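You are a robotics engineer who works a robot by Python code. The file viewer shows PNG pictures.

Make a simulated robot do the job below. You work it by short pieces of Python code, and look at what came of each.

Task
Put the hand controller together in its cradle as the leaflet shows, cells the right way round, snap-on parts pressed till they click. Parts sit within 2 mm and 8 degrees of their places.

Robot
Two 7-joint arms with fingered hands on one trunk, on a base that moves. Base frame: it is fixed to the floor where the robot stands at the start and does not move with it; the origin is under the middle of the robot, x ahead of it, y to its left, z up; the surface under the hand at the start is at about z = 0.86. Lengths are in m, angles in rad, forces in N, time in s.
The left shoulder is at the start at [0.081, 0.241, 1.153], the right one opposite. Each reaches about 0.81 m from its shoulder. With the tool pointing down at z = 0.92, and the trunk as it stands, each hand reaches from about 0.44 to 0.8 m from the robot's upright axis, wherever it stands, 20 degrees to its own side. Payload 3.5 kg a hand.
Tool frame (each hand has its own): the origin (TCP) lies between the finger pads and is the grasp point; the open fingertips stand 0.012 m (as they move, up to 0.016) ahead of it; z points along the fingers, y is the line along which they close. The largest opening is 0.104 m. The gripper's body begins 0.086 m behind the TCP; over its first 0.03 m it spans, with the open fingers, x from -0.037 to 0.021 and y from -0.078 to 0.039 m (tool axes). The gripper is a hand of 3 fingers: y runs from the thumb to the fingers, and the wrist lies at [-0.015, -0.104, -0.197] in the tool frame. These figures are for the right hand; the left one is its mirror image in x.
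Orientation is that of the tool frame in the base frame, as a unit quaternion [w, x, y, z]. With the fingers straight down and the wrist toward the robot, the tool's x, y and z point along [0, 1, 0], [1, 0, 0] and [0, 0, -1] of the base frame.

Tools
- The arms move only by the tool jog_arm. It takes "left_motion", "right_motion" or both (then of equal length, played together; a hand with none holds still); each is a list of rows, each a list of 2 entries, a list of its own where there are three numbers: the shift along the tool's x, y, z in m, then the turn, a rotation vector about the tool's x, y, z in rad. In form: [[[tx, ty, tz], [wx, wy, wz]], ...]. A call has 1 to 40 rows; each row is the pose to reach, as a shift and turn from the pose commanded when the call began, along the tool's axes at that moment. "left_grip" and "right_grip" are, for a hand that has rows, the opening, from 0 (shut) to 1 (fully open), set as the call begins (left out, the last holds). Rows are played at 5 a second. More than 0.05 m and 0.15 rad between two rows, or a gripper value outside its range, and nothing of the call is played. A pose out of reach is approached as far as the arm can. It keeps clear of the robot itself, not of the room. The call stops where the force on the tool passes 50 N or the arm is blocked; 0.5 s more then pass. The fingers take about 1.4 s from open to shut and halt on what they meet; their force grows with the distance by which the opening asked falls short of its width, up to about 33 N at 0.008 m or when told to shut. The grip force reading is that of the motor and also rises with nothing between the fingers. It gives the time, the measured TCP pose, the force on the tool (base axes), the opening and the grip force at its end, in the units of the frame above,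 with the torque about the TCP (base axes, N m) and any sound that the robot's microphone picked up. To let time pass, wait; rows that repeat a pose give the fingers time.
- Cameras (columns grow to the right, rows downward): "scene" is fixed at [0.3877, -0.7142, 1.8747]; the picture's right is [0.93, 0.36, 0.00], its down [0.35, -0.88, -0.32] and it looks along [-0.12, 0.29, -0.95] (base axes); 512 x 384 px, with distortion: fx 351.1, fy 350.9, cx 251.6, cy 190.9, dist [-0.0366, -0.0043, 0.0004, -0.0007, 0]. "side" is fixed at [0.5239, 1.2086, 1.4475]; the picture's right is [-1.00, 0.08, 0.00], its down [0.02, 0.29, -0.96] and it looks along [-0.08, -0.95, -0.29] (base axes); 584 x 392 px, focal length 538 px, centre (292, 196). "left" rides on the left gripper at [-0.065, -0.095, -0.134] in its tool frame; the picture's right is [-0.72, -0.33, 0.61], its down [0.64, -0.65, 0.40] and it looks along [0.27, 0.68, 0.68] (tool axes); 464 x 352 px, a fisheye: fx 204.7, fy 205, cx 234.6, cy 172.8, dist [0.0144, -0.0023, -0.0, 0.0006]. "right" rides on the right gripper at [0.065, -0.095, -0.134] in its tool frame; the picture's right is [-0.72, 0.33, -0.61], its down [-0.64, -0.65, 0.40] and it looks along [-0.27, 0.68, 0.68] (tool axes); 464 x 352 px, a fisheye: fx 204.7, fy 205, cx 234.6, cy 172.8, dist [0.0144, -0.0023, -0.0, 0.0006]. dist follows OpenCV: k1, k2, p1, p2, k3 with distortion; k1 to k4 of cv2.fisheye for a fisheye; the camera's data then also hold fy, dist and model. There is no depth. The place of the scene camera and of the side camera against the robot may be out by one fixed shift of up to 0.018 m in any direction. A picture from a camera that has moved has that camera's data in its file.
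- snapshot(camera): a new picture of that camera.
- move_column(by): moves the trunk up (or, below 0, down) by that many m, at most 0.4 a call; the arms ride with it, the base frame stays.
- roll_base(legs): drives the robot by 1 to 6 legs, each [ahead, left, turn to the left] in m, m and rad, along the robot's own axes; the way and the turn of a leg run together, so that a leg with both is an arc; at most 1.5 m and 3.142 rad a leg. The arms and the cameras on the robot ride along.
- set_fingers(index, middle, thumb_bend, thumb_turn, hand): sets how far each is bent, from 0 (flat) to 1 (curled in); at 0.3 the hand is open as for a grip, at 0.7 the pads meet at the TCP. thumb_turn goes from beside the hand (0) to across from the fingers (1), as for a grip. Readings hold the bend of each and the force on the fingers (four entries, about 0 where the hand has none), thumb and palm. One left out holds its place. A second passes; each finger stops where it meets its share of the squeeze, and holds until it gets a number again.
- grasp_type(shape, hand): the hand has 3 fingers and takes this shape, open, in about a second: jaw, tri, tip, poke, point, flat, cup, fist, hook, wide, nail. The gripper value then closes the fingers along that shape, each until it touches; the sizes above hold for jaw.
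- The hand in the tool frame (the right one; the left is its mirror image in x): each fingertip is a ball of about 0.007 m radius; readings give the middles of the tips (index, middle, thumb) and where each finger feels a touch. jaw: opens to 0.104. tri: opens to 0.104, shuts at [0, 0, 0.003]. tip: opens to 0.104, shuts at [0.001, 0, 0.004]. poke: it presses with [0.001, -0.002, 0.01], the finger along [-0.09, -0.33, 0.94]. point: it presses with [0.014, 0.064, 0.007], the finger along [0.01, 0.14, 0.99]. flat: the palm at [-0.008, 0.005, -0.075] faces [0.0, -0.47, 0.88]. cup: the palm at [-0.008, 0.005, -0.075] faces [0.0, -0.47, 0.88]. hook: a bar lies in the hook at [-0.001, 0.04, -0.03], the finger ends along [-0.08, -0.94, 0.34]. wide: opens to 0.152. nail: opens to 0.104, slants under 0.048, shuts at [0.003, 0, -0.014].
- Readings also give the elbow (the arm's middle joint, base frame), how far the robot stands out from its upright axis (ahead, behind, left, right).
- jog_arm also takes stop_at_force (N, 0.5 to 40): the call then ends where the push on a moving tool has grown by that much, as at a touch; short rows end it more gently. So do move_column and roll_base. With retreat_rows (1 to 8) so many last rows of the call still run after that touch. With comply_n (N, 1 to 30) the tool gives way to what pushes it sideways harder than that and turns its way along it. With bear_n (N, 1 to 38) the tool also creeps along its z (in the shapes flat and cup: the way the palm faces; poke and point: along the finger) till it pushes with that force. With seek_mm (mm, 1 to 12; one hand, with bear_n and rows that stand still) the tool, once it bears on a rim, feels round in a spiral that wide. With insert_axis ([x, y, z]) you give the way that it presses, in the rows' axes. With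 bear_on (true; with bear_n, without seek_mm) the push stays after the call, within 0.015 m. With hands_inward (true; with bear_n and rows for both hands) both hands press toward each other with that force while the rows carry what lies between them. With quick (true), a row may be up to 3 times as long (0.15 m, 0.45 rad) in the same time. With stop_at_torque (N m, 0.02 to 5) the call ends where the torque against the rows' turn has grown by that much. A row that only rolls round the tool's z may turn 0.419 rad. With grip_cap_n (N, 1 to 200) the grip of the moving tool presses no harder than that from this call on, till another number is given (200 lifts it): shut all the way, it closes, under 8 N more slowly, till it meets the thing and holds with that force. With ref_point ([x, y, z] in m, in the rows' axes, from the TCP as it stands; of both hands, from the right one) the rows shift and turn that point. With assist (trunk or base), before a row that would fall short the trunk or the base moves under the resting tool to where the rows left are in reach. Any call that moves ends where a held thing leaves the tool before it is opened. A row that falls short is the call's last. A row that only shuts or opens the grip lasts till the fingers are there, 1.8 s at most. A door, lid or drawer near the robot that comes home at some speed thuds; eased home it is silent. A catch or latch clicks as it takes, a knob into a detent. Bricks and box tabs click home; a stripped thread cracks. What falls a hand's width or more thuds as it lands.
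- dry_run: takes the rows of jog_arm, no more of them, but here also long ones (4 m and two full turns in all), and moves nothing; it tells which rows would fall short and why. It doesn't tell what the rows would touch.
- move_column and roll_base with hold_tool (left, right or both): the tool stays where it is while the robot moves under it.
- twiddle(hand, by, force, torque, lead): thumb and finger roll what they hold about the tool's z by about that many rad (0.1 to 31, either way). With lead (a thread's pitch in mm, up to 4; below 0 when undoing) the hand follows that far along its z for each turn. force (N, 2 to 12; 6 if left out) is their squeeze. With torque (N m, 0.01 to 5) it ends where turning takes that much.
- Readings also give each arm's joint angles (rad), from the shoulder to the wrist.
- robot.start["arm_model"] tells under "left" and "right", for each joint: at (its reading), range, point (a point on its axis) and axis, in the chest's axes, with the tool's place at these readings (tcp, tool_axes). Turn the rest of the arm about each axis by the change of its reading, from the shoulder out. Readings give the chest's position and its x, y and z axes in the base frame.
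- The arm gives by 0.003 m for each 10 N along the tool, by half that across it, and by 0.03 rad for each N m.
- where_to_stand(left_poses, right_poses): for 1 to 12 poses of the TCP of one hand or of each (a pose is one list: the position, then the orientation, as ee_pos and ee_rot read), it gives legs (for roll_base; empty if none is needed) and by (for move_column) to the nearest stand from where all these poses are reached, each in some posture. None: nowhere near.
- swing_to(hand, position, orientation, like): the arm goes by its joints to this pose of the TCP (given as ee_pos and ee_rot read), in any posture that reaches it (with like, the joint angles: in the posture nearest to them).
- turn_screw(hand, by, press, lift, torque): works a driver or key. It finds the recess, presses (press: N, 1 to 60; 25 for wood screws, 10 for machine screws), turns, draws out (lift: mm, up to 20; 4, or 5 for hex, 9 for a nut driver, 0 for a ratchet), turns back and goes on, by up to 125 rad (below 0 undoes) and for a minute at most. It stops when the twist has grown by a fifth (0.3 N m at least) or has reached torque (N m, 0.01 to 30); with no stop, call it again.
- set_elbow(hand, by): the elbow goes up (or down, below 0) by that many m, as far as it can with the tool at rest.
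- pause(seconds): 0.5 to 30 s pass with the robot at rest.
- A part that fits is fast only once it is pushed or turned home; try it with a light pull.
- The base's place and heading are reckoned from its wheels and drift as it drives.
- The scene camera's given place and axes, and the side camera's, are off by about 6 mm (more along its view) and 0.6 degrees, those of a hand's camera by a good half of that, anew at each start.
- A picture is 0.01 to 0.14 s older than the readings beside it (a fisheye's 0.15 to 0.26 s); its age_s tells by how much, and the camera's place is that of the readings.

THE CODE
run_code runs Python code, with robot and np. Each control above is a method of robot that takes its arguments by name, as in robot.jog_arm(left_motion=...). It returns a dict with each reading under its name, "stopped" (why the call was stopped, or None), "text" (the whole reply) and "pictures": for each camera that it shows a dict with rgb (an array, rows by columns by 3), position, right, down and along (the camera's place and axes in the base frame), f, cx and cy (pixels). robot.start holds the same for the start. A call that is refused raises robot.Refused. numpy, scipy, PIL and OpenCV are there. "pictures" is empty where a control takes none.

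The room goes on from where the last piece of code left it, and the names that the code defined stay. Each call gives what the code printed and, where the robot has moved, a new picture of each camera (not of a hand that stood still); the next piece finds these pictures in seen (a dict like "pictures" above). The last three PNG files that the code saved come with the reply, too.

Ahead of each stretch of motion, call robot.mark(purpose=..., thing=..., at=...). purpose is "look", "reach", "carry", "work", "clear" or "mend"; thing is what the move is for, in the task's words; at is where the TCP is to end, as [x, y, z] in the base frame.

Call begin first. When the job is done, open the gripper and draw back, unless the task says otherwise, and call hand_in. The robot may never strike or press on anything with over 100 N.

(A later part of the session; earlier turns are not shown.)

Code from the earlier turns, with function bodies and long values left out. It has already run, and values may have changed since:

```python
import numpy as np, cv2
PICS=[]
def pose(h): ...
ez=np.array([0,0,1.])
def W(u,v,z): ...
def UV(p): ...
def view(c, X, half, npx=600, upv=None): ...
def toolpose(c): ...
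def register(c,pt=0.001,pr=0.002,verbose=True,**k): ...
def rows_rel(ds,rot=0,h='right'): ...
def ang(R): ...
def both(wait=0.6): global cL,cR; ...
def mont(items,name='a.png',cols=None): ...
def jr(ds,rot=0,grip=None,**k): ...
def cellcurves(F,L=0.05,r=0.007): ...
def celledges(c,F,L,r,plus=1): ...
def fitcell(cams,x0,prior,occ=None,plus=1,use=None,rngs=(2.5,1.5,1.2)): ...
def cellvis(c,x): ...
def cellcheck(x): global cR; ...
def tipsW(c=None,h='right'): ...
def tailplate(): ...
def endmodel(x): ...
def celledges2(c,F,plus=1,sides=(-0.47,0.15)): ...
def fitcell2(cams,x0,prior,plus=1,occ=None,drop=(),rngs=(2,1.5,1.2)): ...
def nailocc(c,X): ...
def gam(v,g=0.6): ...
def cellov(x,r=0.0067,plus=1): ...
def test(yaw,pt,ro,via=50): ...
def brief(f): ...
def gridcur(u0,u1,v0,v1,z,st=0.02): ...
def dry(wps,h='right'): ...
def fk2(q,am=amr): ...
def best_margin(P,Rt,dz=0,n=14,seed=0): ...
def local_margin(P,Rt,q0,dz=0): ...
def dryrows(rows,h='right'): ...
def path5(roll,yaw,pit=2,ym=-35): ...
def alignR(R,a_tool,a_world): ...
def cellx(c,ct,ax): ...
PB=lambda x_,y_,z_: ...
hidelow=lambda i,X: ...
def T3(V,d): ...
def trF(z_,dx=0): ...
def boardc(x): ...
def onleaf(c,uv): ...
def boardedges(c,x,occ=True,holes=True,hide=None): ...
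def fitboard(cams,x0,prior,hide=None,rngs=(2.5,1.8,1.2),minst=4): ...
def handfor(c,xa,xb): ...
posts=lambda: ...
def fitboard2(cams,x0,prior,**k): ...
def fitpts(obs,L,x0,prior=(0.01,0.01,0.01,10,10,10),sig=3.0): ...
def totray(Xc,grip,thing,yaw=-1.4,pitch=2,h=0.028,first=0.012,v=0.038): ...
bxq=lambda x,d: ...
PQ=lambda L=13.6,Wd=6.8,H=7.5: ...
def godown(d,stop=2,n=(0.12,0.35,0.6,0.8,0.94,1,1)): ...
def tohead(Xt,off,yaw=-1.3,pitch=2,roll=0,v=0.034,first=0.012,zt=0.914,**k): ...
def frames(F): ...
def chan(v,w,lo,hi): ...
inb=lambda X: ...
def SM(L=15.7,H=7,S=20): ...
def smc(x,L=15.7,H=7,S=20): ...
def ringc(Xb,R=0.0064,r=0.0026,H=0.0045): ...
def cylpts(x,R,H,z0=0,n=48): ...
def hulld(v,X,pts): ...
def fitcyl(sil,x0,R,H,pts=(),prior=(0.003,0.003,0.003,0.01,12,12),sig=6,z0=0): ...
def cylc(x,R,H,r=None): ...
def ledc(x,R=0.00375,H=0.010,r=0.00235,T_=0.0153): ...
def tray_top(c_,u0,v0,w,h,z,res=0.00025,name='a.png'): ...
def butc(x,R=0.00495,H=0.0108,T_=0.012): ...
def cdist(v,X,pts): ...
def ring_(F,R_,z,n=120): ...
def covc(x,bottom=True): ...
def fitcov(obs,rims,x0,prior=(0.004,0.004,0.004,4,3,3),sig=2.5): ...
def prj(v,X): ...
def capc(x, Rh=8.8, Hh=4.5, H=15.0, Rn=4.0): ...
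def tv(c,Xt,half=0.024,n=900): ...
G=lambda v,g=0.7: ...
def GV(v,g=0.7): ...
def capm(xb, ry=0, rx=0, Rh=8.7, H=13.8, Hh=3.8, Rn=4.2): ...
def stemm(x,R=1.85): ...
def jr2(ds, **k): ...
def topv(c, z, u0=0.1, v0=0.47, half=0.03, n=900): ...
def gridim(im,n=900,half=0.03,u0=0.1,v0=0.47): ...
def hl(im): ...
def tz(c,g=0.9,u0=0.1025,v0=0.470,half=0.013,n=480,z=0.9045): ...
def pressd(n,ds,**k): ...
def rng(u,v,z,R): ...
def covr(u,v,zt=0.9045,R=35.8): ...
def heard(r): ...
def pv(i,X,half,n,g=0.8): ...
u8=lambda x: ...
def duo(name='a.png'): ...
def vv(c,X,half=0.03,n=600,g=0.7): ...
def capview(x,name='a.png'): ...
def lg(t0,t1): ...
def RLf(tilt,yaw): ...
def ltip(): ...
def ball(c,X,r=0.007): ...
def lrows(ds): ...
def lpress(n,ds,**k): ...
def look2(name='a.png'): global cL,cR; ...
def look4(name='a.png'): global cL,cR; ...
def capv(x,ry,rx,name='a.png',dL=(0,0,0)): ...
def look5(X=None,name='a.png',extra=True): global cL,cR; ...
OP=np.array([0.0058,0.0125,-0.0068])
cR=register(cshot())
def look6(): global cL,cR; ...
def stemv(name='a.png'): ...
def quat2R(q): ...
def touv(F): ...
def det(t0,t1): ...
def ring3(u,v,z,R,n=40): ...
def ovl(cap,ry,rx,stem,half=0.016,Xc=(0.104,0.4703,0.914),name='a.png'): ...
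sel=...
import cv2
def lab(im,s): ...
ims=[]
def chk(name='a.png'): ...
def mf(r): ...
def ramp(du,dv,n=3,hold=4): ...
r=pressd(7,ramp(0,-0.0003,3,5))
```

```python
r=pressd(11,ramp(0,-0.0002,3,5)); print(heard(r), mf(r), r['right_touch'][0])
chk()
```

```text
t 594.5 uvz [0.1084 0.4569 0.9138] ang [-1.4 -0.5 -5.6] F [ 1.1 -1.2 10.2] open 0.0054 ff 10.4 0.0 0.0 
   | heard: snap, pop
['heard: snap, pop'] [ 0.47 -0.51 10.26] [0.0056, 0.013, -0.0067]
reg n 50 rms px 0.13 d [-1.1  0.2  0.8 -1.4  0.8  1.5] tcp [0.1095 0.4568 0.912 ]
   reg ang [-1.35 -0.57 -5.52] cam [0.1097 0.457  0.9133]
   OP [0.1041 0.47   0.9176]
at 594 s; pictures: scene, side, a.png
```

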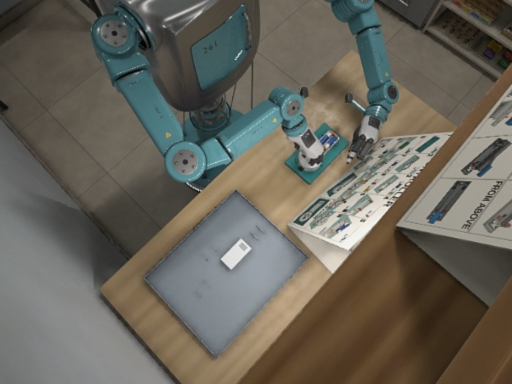

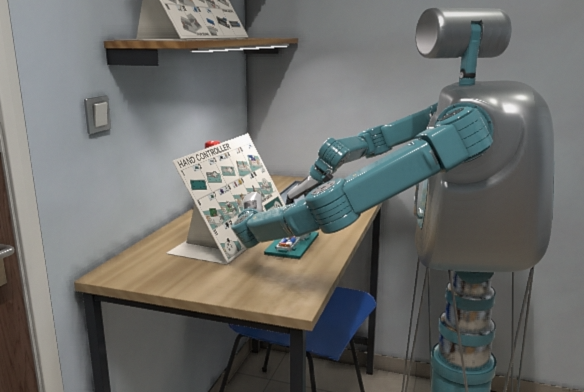

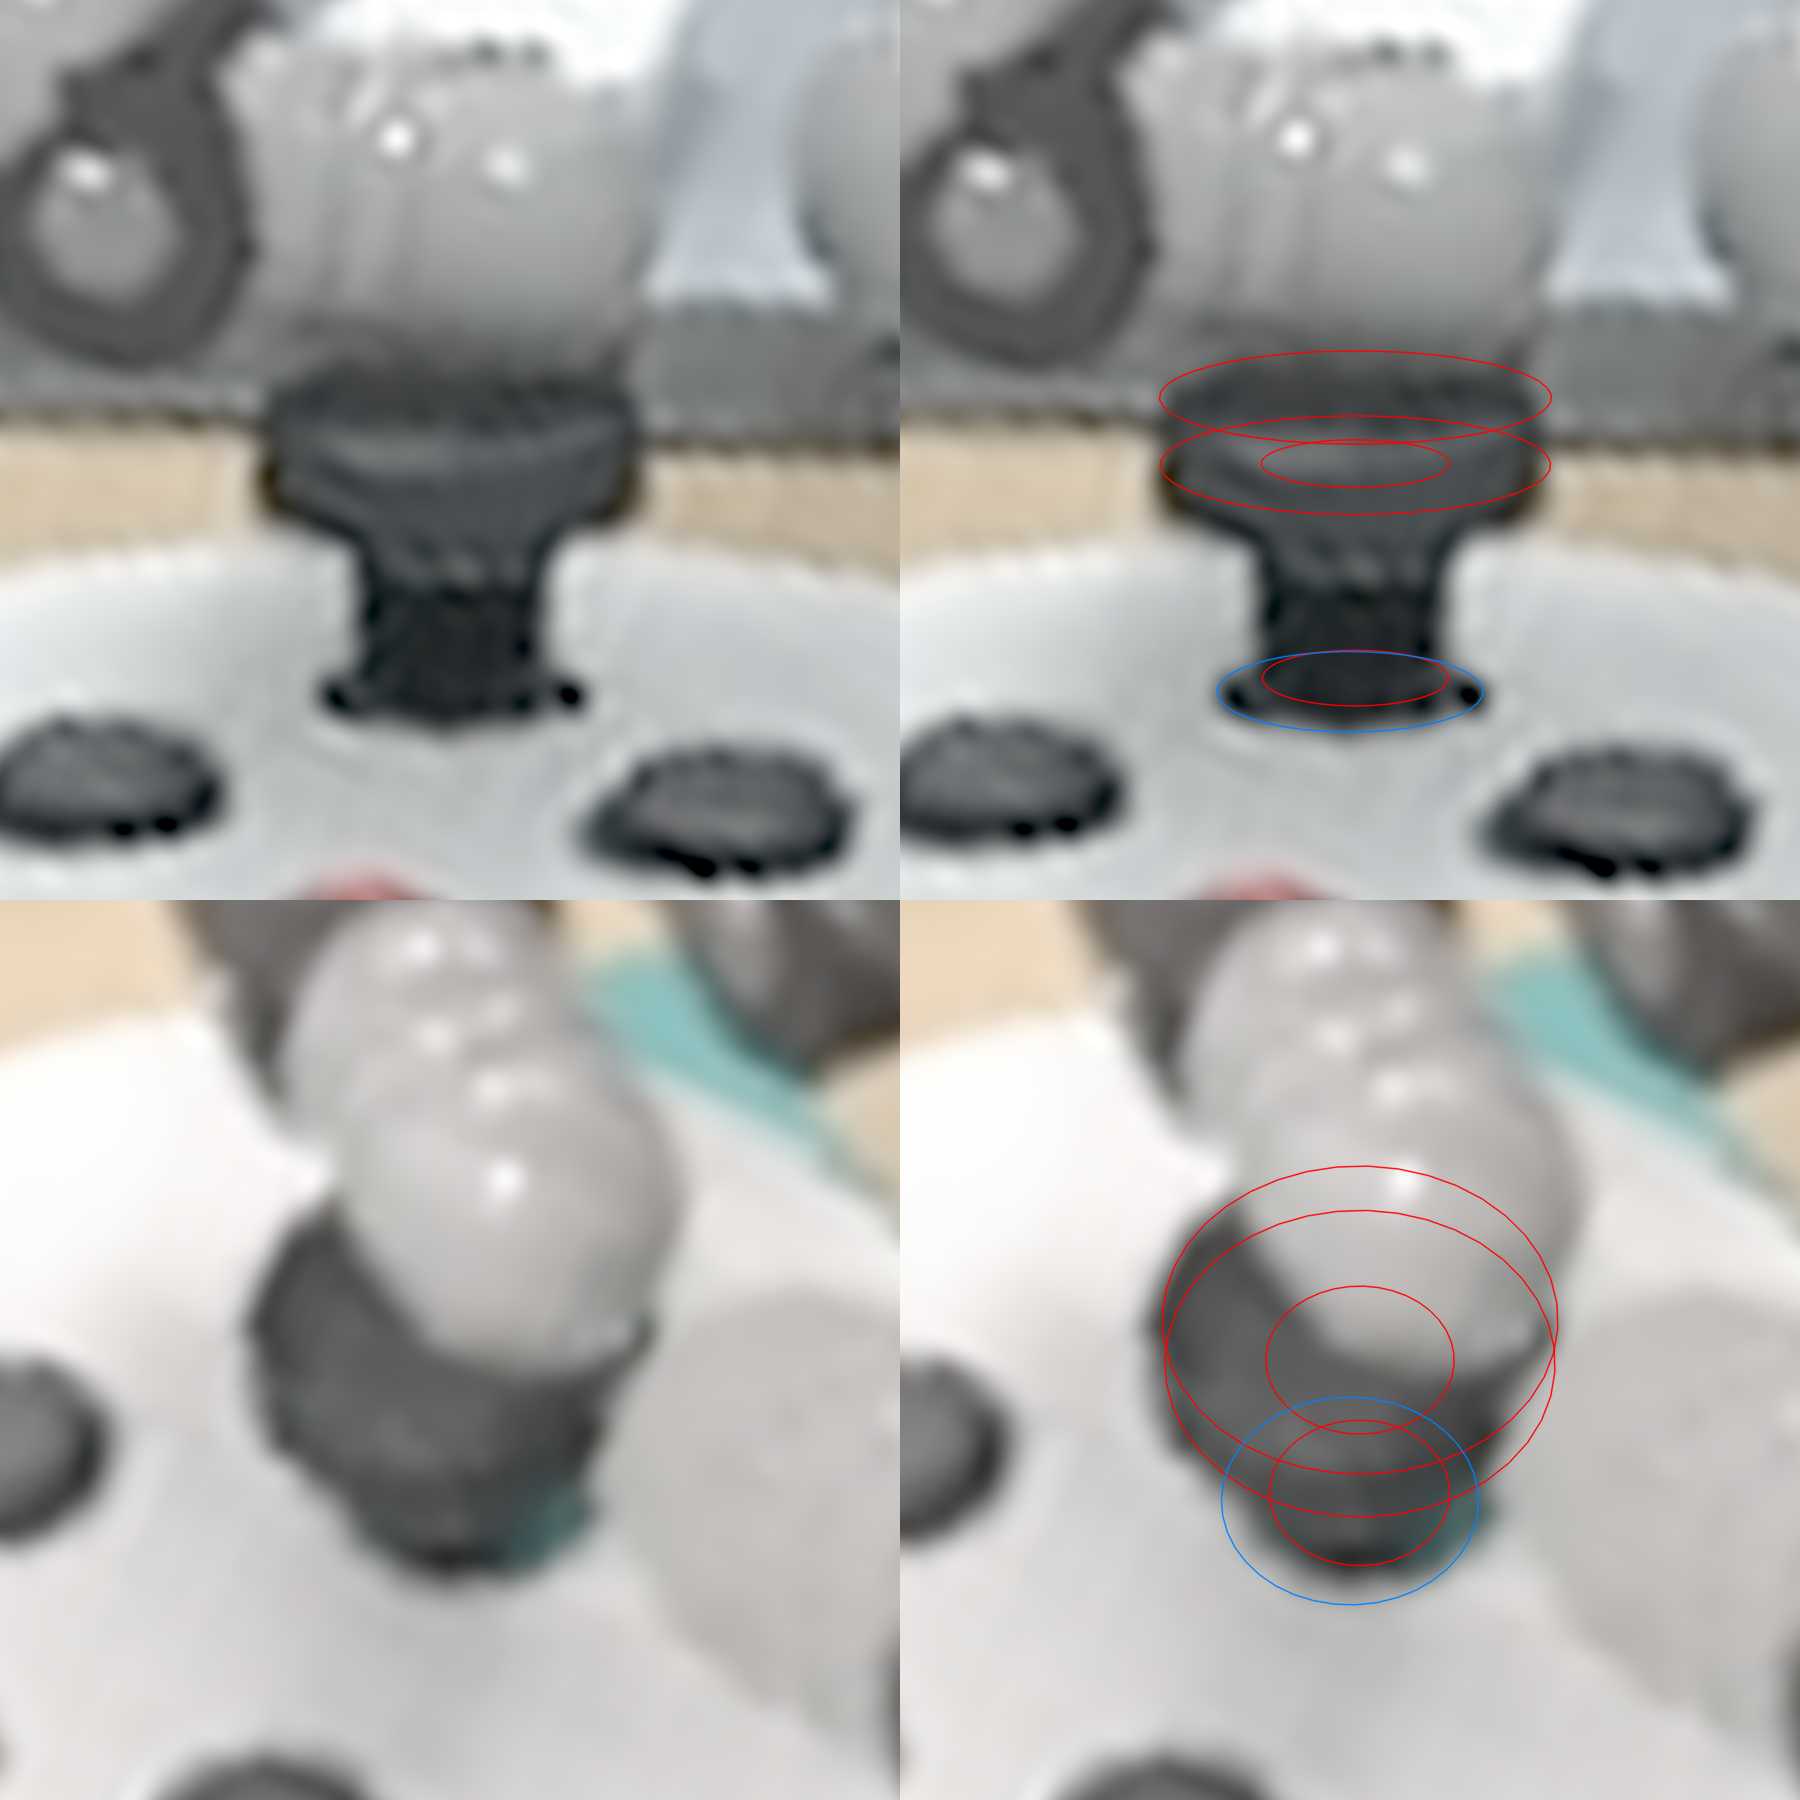

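```python
robot.mark(purpose='mend',thing='stick module',at=[float(a) for a in W(0.110,0.4568,0.9125)])
r=pressd(2.5,ramp(0.0001,0.0004,4,4)); print(heard(r), mf(r), r['right_touch'][0])
chk()
```

```text
t 596.2 uvz [0.11   0.4551 0.914 ] ang [-1.5 -0.1 -6. ] F [-0.8 -0.7  1.7] open 0.006 ff 1.4 0.1 0.1 
[] [-0.23 -0.54  2.33] [0.006, 0.0151, -0.0055]
reg n 50 rms px 0.14 d [-0.9 -0.3  1.  -0.5 -0.   1.3] tcp [0.1101 0.4561 0.9137]
   reg ang [-1.43 -0.3  -6.03] cam [0.1106 0.4557 0.9148]
   OP [0.1046 0.4694 0.9191]
at 596 s; pictures: scene, side, a.png
```

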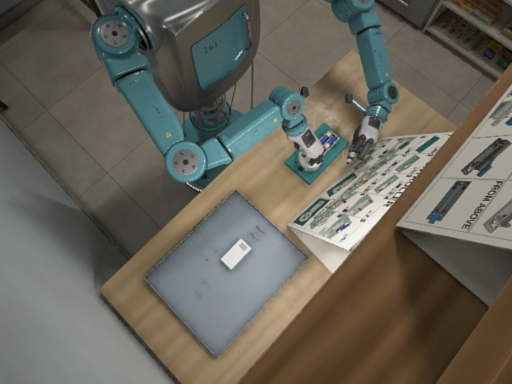

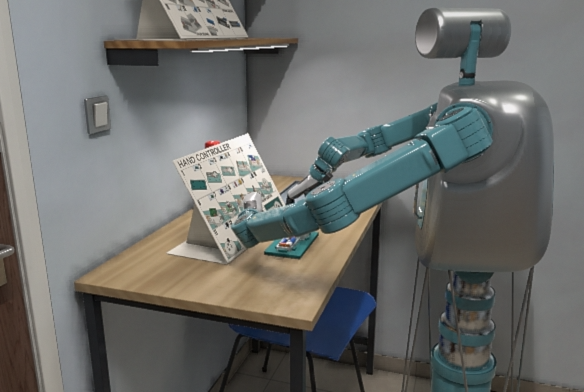

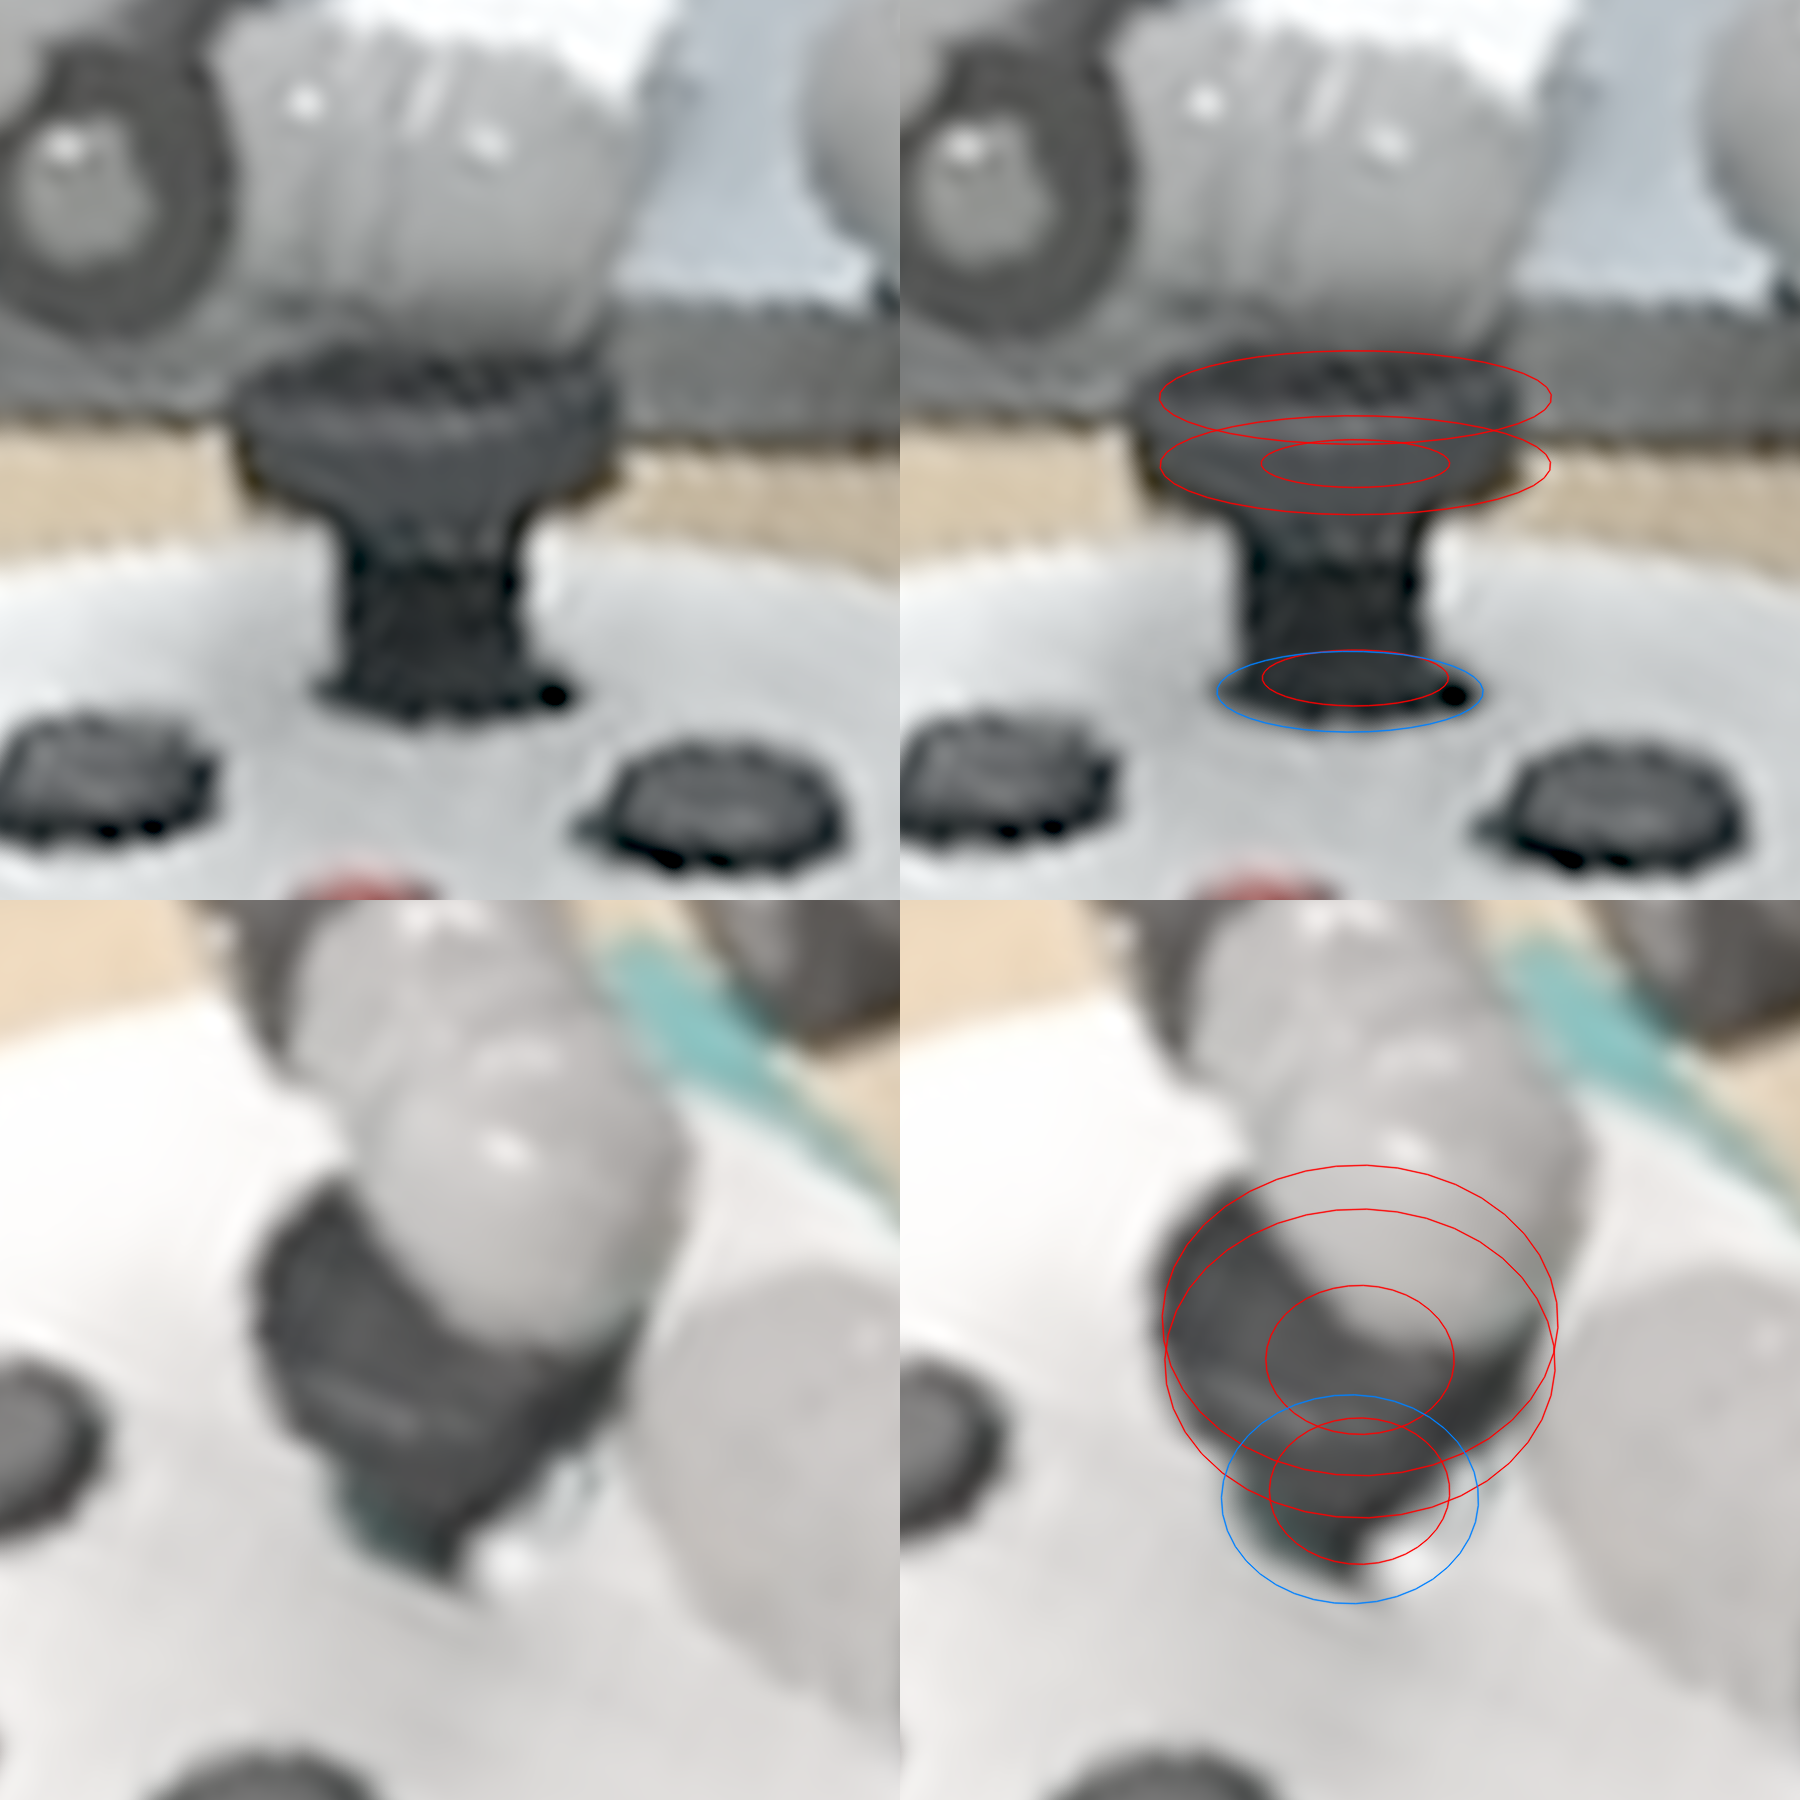

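```python
print(brief(jr2)); print(brief(rows_rel))
```

```text
pose + NULL 'right' (1) unpack_sequence =p, R; np array + NULL|self R (1) =R; <LIS0> =rows; ds get_iter for_iter:to L6 =d; W + NULL d 0 [] d 1 [] d 2 [] (3) W + NULL 0 0 0 (3) - =dw; rows append + NULL|self R T dw @ get_iter a swap <LIS0> swap get_iter for_iter:to L3 =a; float + NULL a (1) list_append jump_backward:to L2 end_for ; swap =a; len + NULL d (1) 3 compare_op:bool(>) pop_jump_if_false:to L4 float + NULL np radians + NULL|self d 3 [] (1) unary_negative (1) jump_forward:to L5 0.0 0.0 0.0 <LIS3> <LIS2> (1) ; jump_backward:to L1 end_for ; jog + NULL rows <TUP1> <MAP0> k dict_merge (1) RET; swap ; swap =a; reraise
pose + NULL h (1) unpack_sequence =p, R; <LIS0> =out; ds get_iter for_iter:to L4 =d; len + NULL d (1) 3 compare_op:bool(>) pop_jump_if_false:to L2 d 3 [] jump_forward:to L3 rot =a; out append + NULL|self torow + NULL p, R p W + NULL d None 3 binary_slice (0) + Rot from_rotvec + NULL|self ez np radians + NULL|self a (1) * (1) as_matrix + NULL|self (0) R @ (4) (1) ; jump_backward:to L1 end_for ; out RET;
at 596 s; pictures: none, as the robot has not moved
```

```python
def press2(n,ds,**k):
    p_,R_=pose('right'); return jr2(ds,bear_n=n,insert_axis=(np.array(R_).T@-ez).tolist(),**k)
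robot.mark(purpose='mend',thing='stick module',at=[float(a) for a in W(0.110,0.462,0.916)])
fr=[0.08,0.22,0.4,0.58,0.76,0.9,1,1,1]
r=press2(2.5,[(0,0.006*a,0.0023*a,-6*a) for a in fr]); print(heard(r), mf(r), r['right_touch'][0])
both(0.5); p_,R_=toolpose(cR); print('   OP',np.round(UV(p_+R_@OP),4))
ovl([0.1044,0.4735,0.9063],0,10,None,half=0.02,Xc=(0.104,0.4703,0.916))
```

```text
t 598.5 uvz [0.1112 0.4618 0.9147] ang [ -1.4  -0.5 -11.7] F [ 0.2 -0.4  3.6] open 0.0055 ff 3.4 0.0 0.0 
[] [ 0.27 -0.48  2.61] [0.0065, 0.0136, -0.0069]
reg n 42 rms px 0.09 d [-0.3 -0.4  0.2  0.5 -1.8  0.6] tcp [0.1102 0.4621 0.9143]
   reg ang [ -1.33  -0.51 -11.9 ] cam [0.1109 0.4619 0.9146]
   OP [0.1048 0.4758 0.9184]
at 598 s; pictures: scene, right, side, a.png
```

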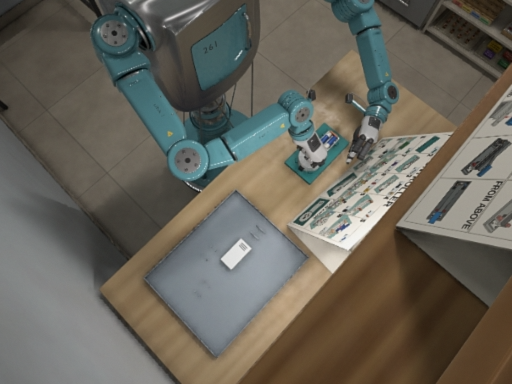

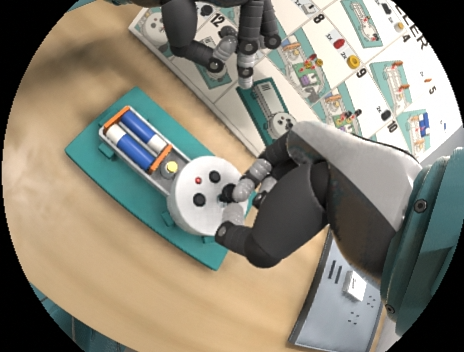

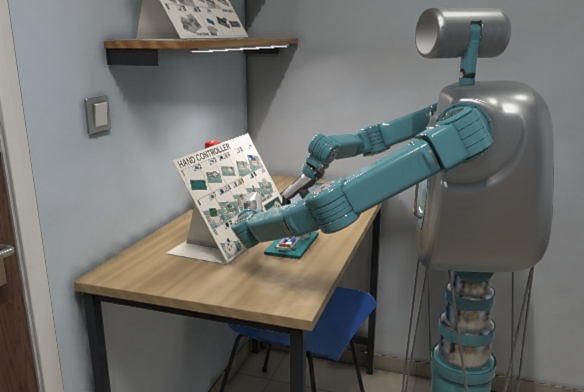

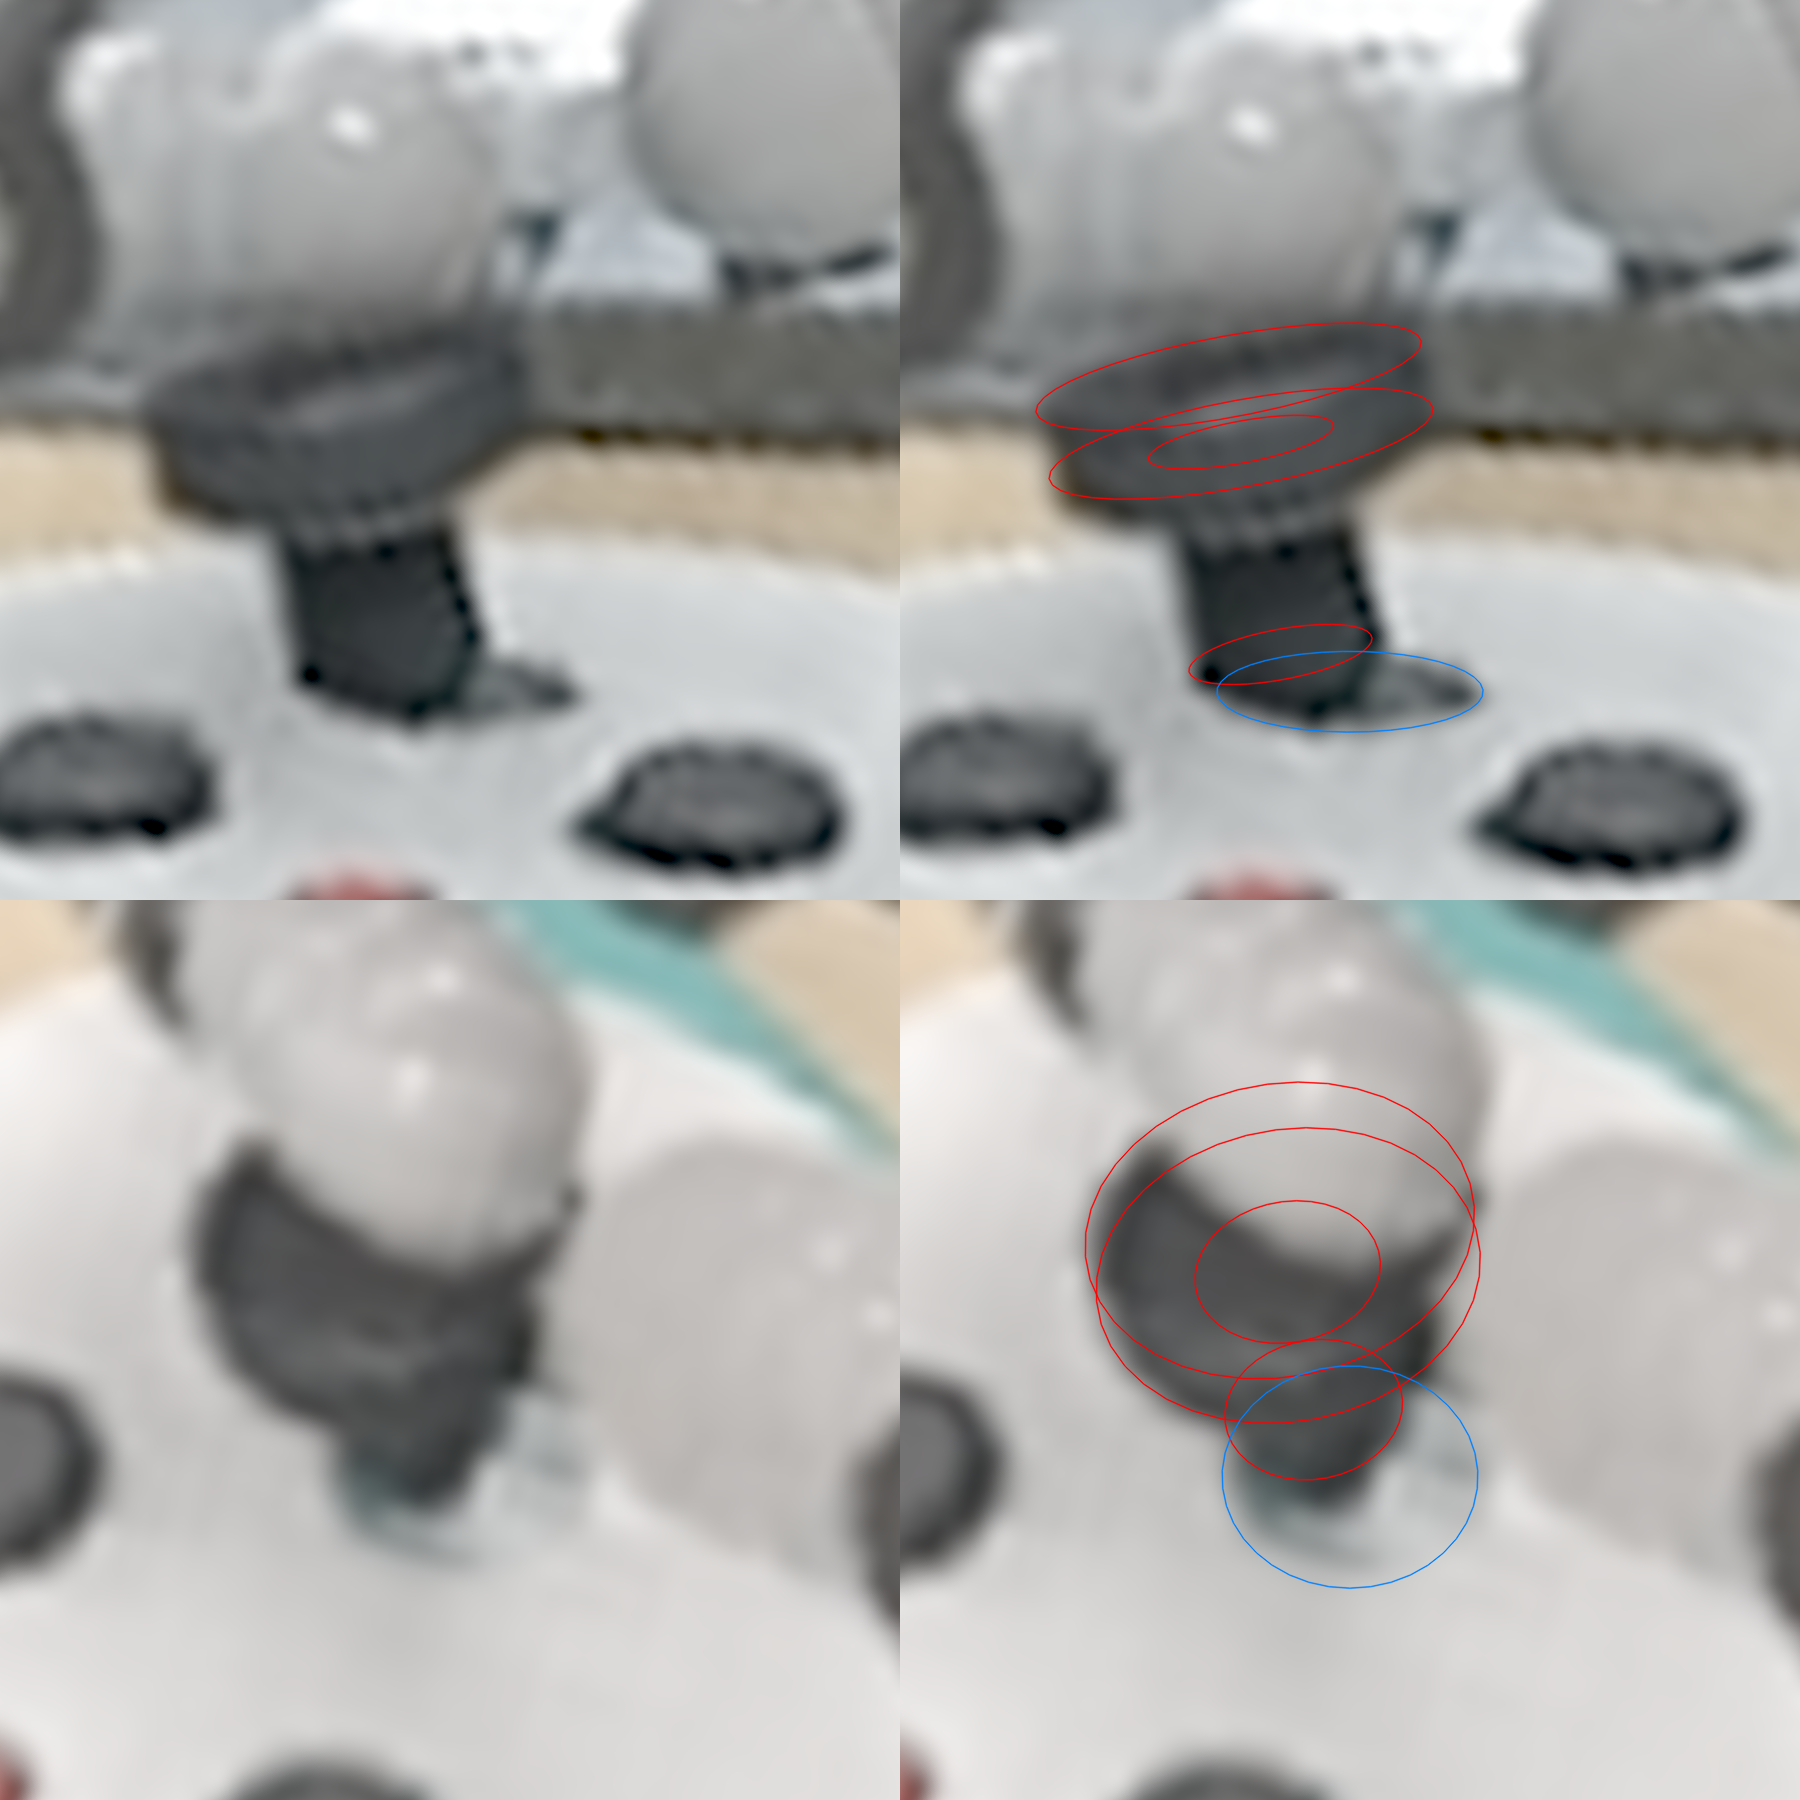

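```python
robot.mark(purpose='mend',thing='stick module',at=[float(a) for a in W(0.110,0.4562,0.9168)])
r=jr2([(0,0,0.001,0),(0,-0.0002,0.0025,0.3),(0,-0.0008,0.004,1),(0,-0.0025,0.0048,2.6),(0,-0.0045,0.0047,4.4),(0,-0.0057,0.0043,5.7),(0,-0.0057,0.0043,5.7),(0,-0.0057,0.0043,5.7)]); print(heard(r), mf(r))
chk()
```

```text
t 600.1 uvz [0.1107 0.4553 0.9177] ang [-1.4 -0.4 -6.6] F [ 0.4  0.5 -1.6] open 0.0055 ff 0.0 0.0 0.0 
[] [ 0.01 -0.2   0.19]
reg n 49 rms px 0.14 d [-0.4  0.8  0.1  0.7 -0.5  1.1] tcp [0.1103 0.4559 0.917 ]
   reg ang [-1.45 -0.37 -6.6 ] cam [0.1103 0.4565 0.9177]
   OP [0.1049 0.4692 0.9224]
at 600 s; pictures: scene, right, side, a.png
```

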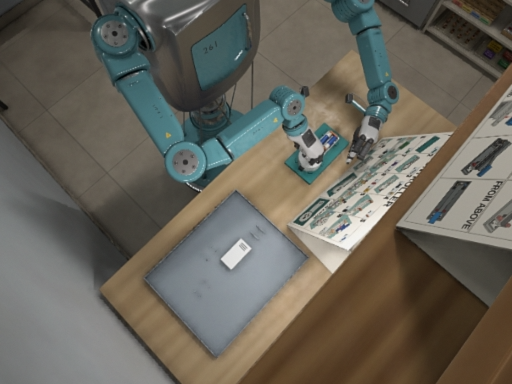

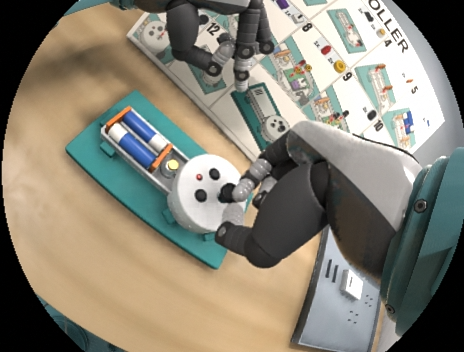

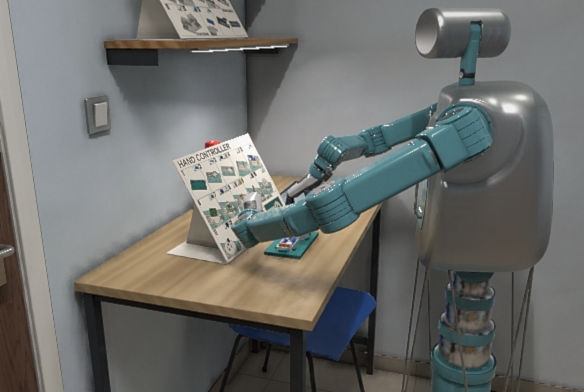

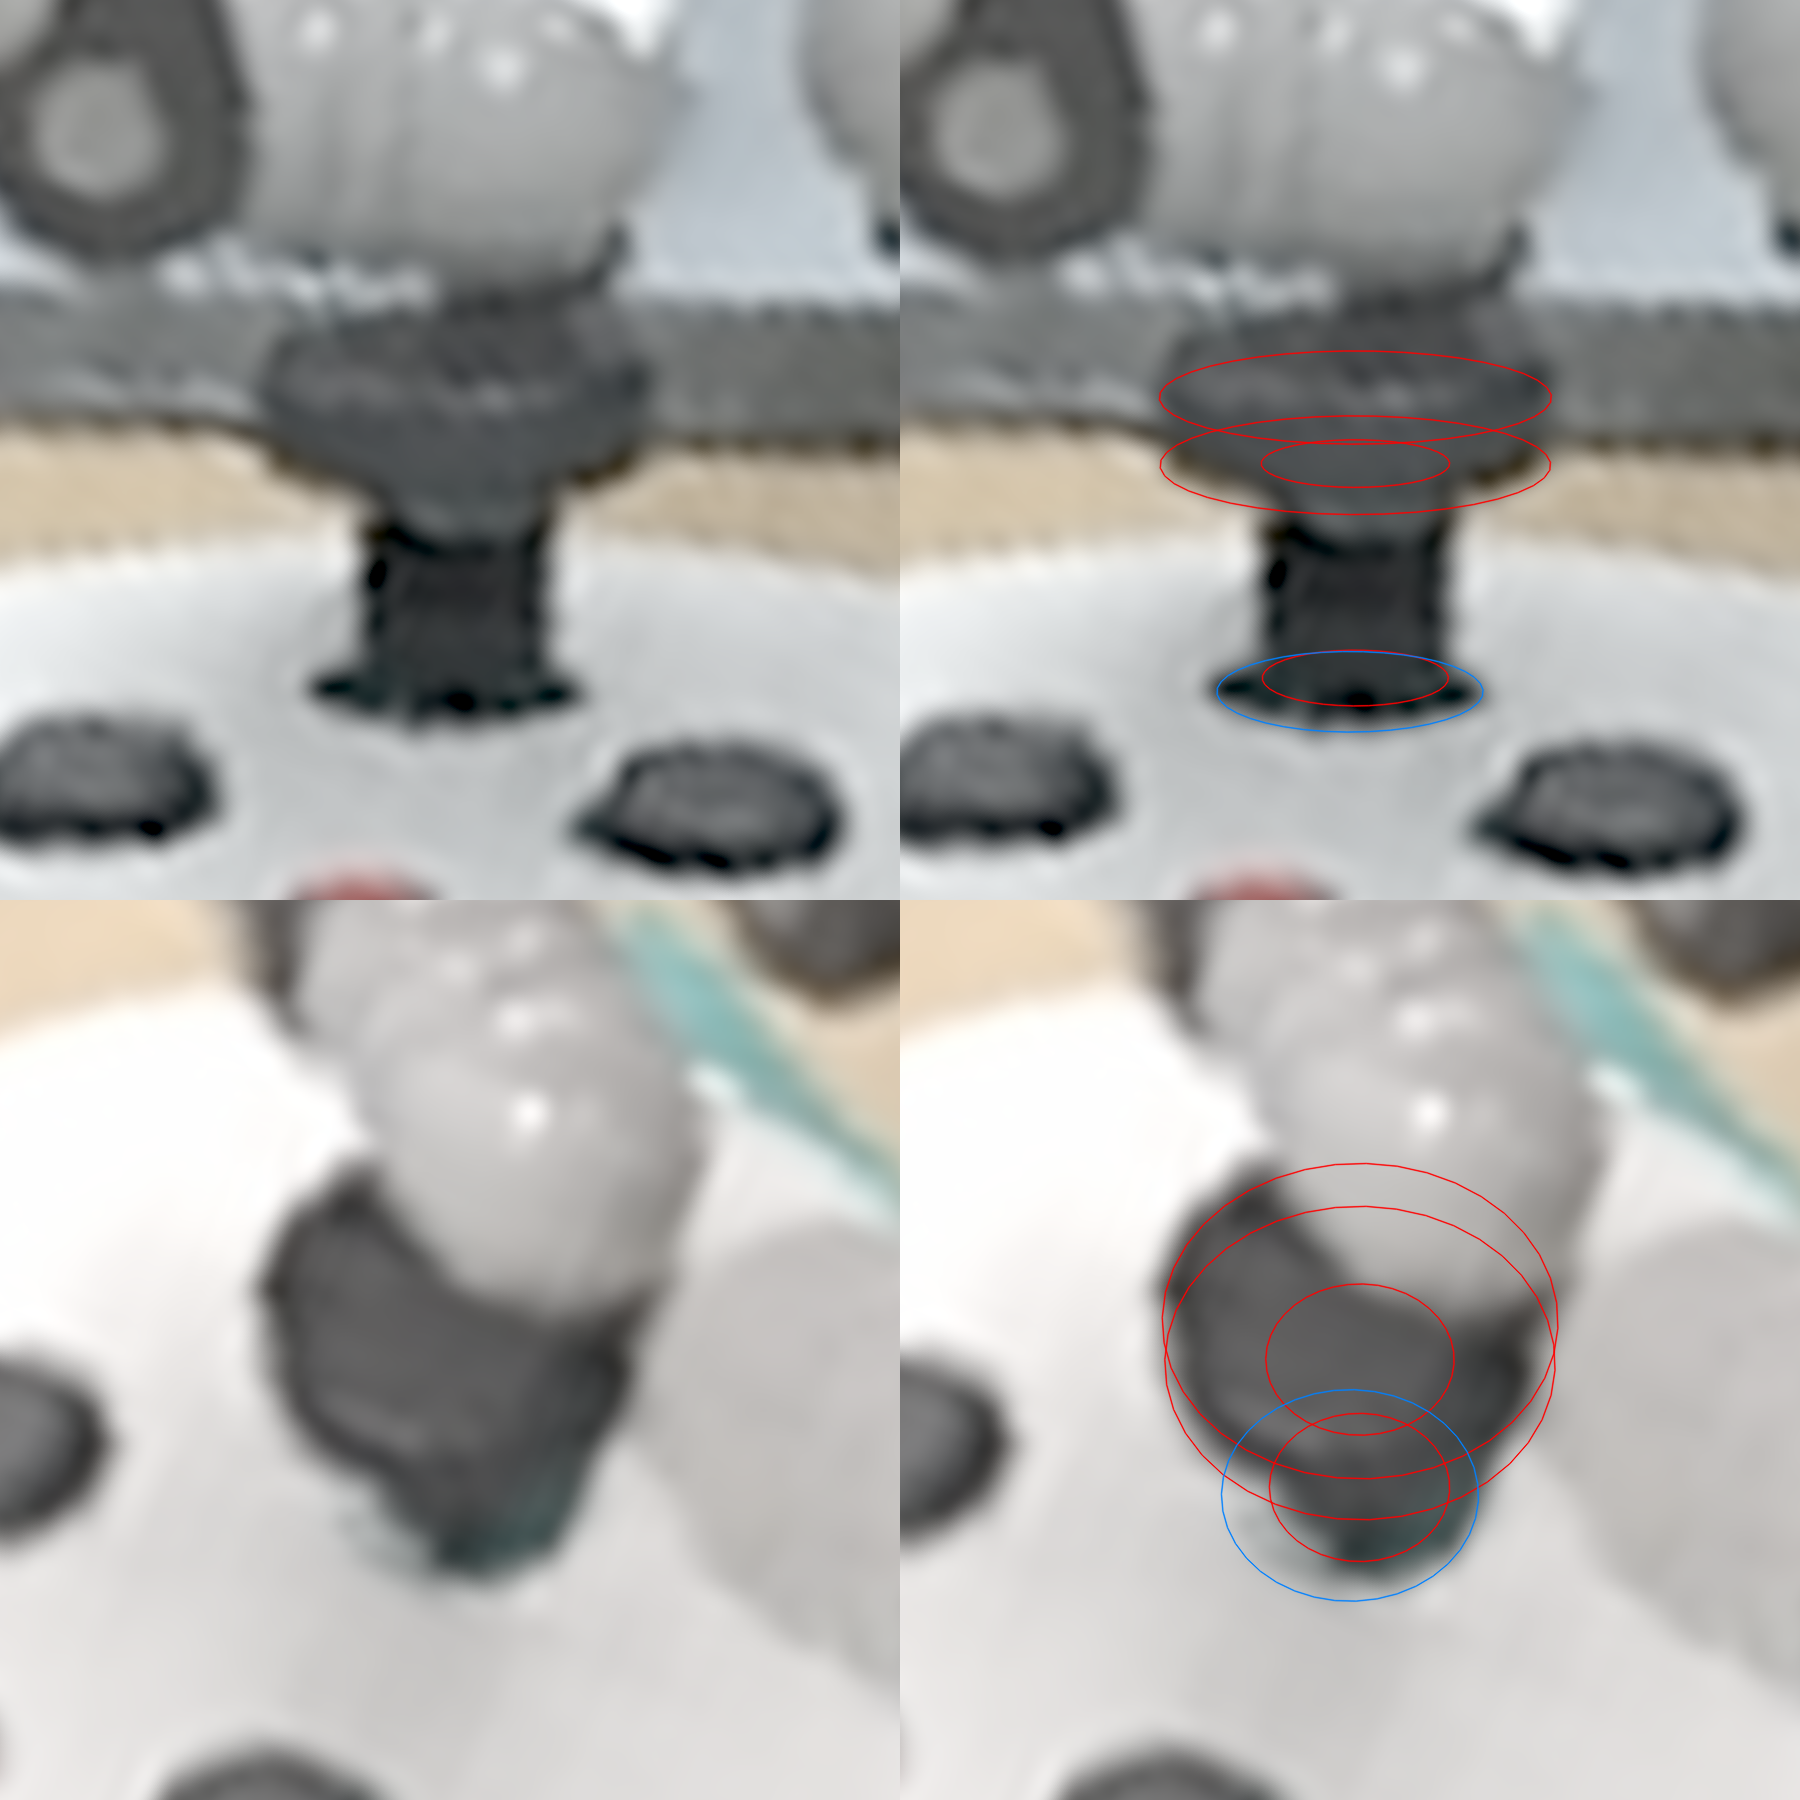

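```python
robot.mark(purpose='work',thing='stick module',at=[float(a) for a in W(0.110,0.4565,0.9125)])
r=jr([(-0.0002,0.0002,-0.001),(-0.0003,0.0003,-0.002),(-0.0003,0.0003,-0.0027),(-0.0003,0.0003,-0.003)]); print(heard(r), mf(r))
r=pressd(4.5,ramp(0,0,2,5)); print(heard(r), mf(r), r['right_touch'][0])
chk()
```

```text
t 601.1 uvz [0.1092 0.4567 0.9155] ang [-1.4 -0.4 -6.6] F [-0.6  0.4  1.7] open 0.0061 ff 1.1 0.0 0.0 
[] None
t 602.7 uvz [0.1092 0.457  0.913 ] ang [-1.4 -0.5 -6.3] F [-1.4  0.5  4.6] open 0.006 ff 4.0 0.0 0.0 
[] [0.17 0.35 2.47] [0.0061, 0.0127, -0.0075]
reg n 48 rms px 0.12 d [-0.6 -0.8 -0.   1.3 -0.1 -0.1] tcp [0.1099 0.4572 0.9122]
   reg ang [-1.42 -0.42 -6.37] cam [0.111  0.4567 0.9123]
   OP [0.1045 0.4706 0.9176]
at 603 s; pictures: scene, right, side, a.png
```

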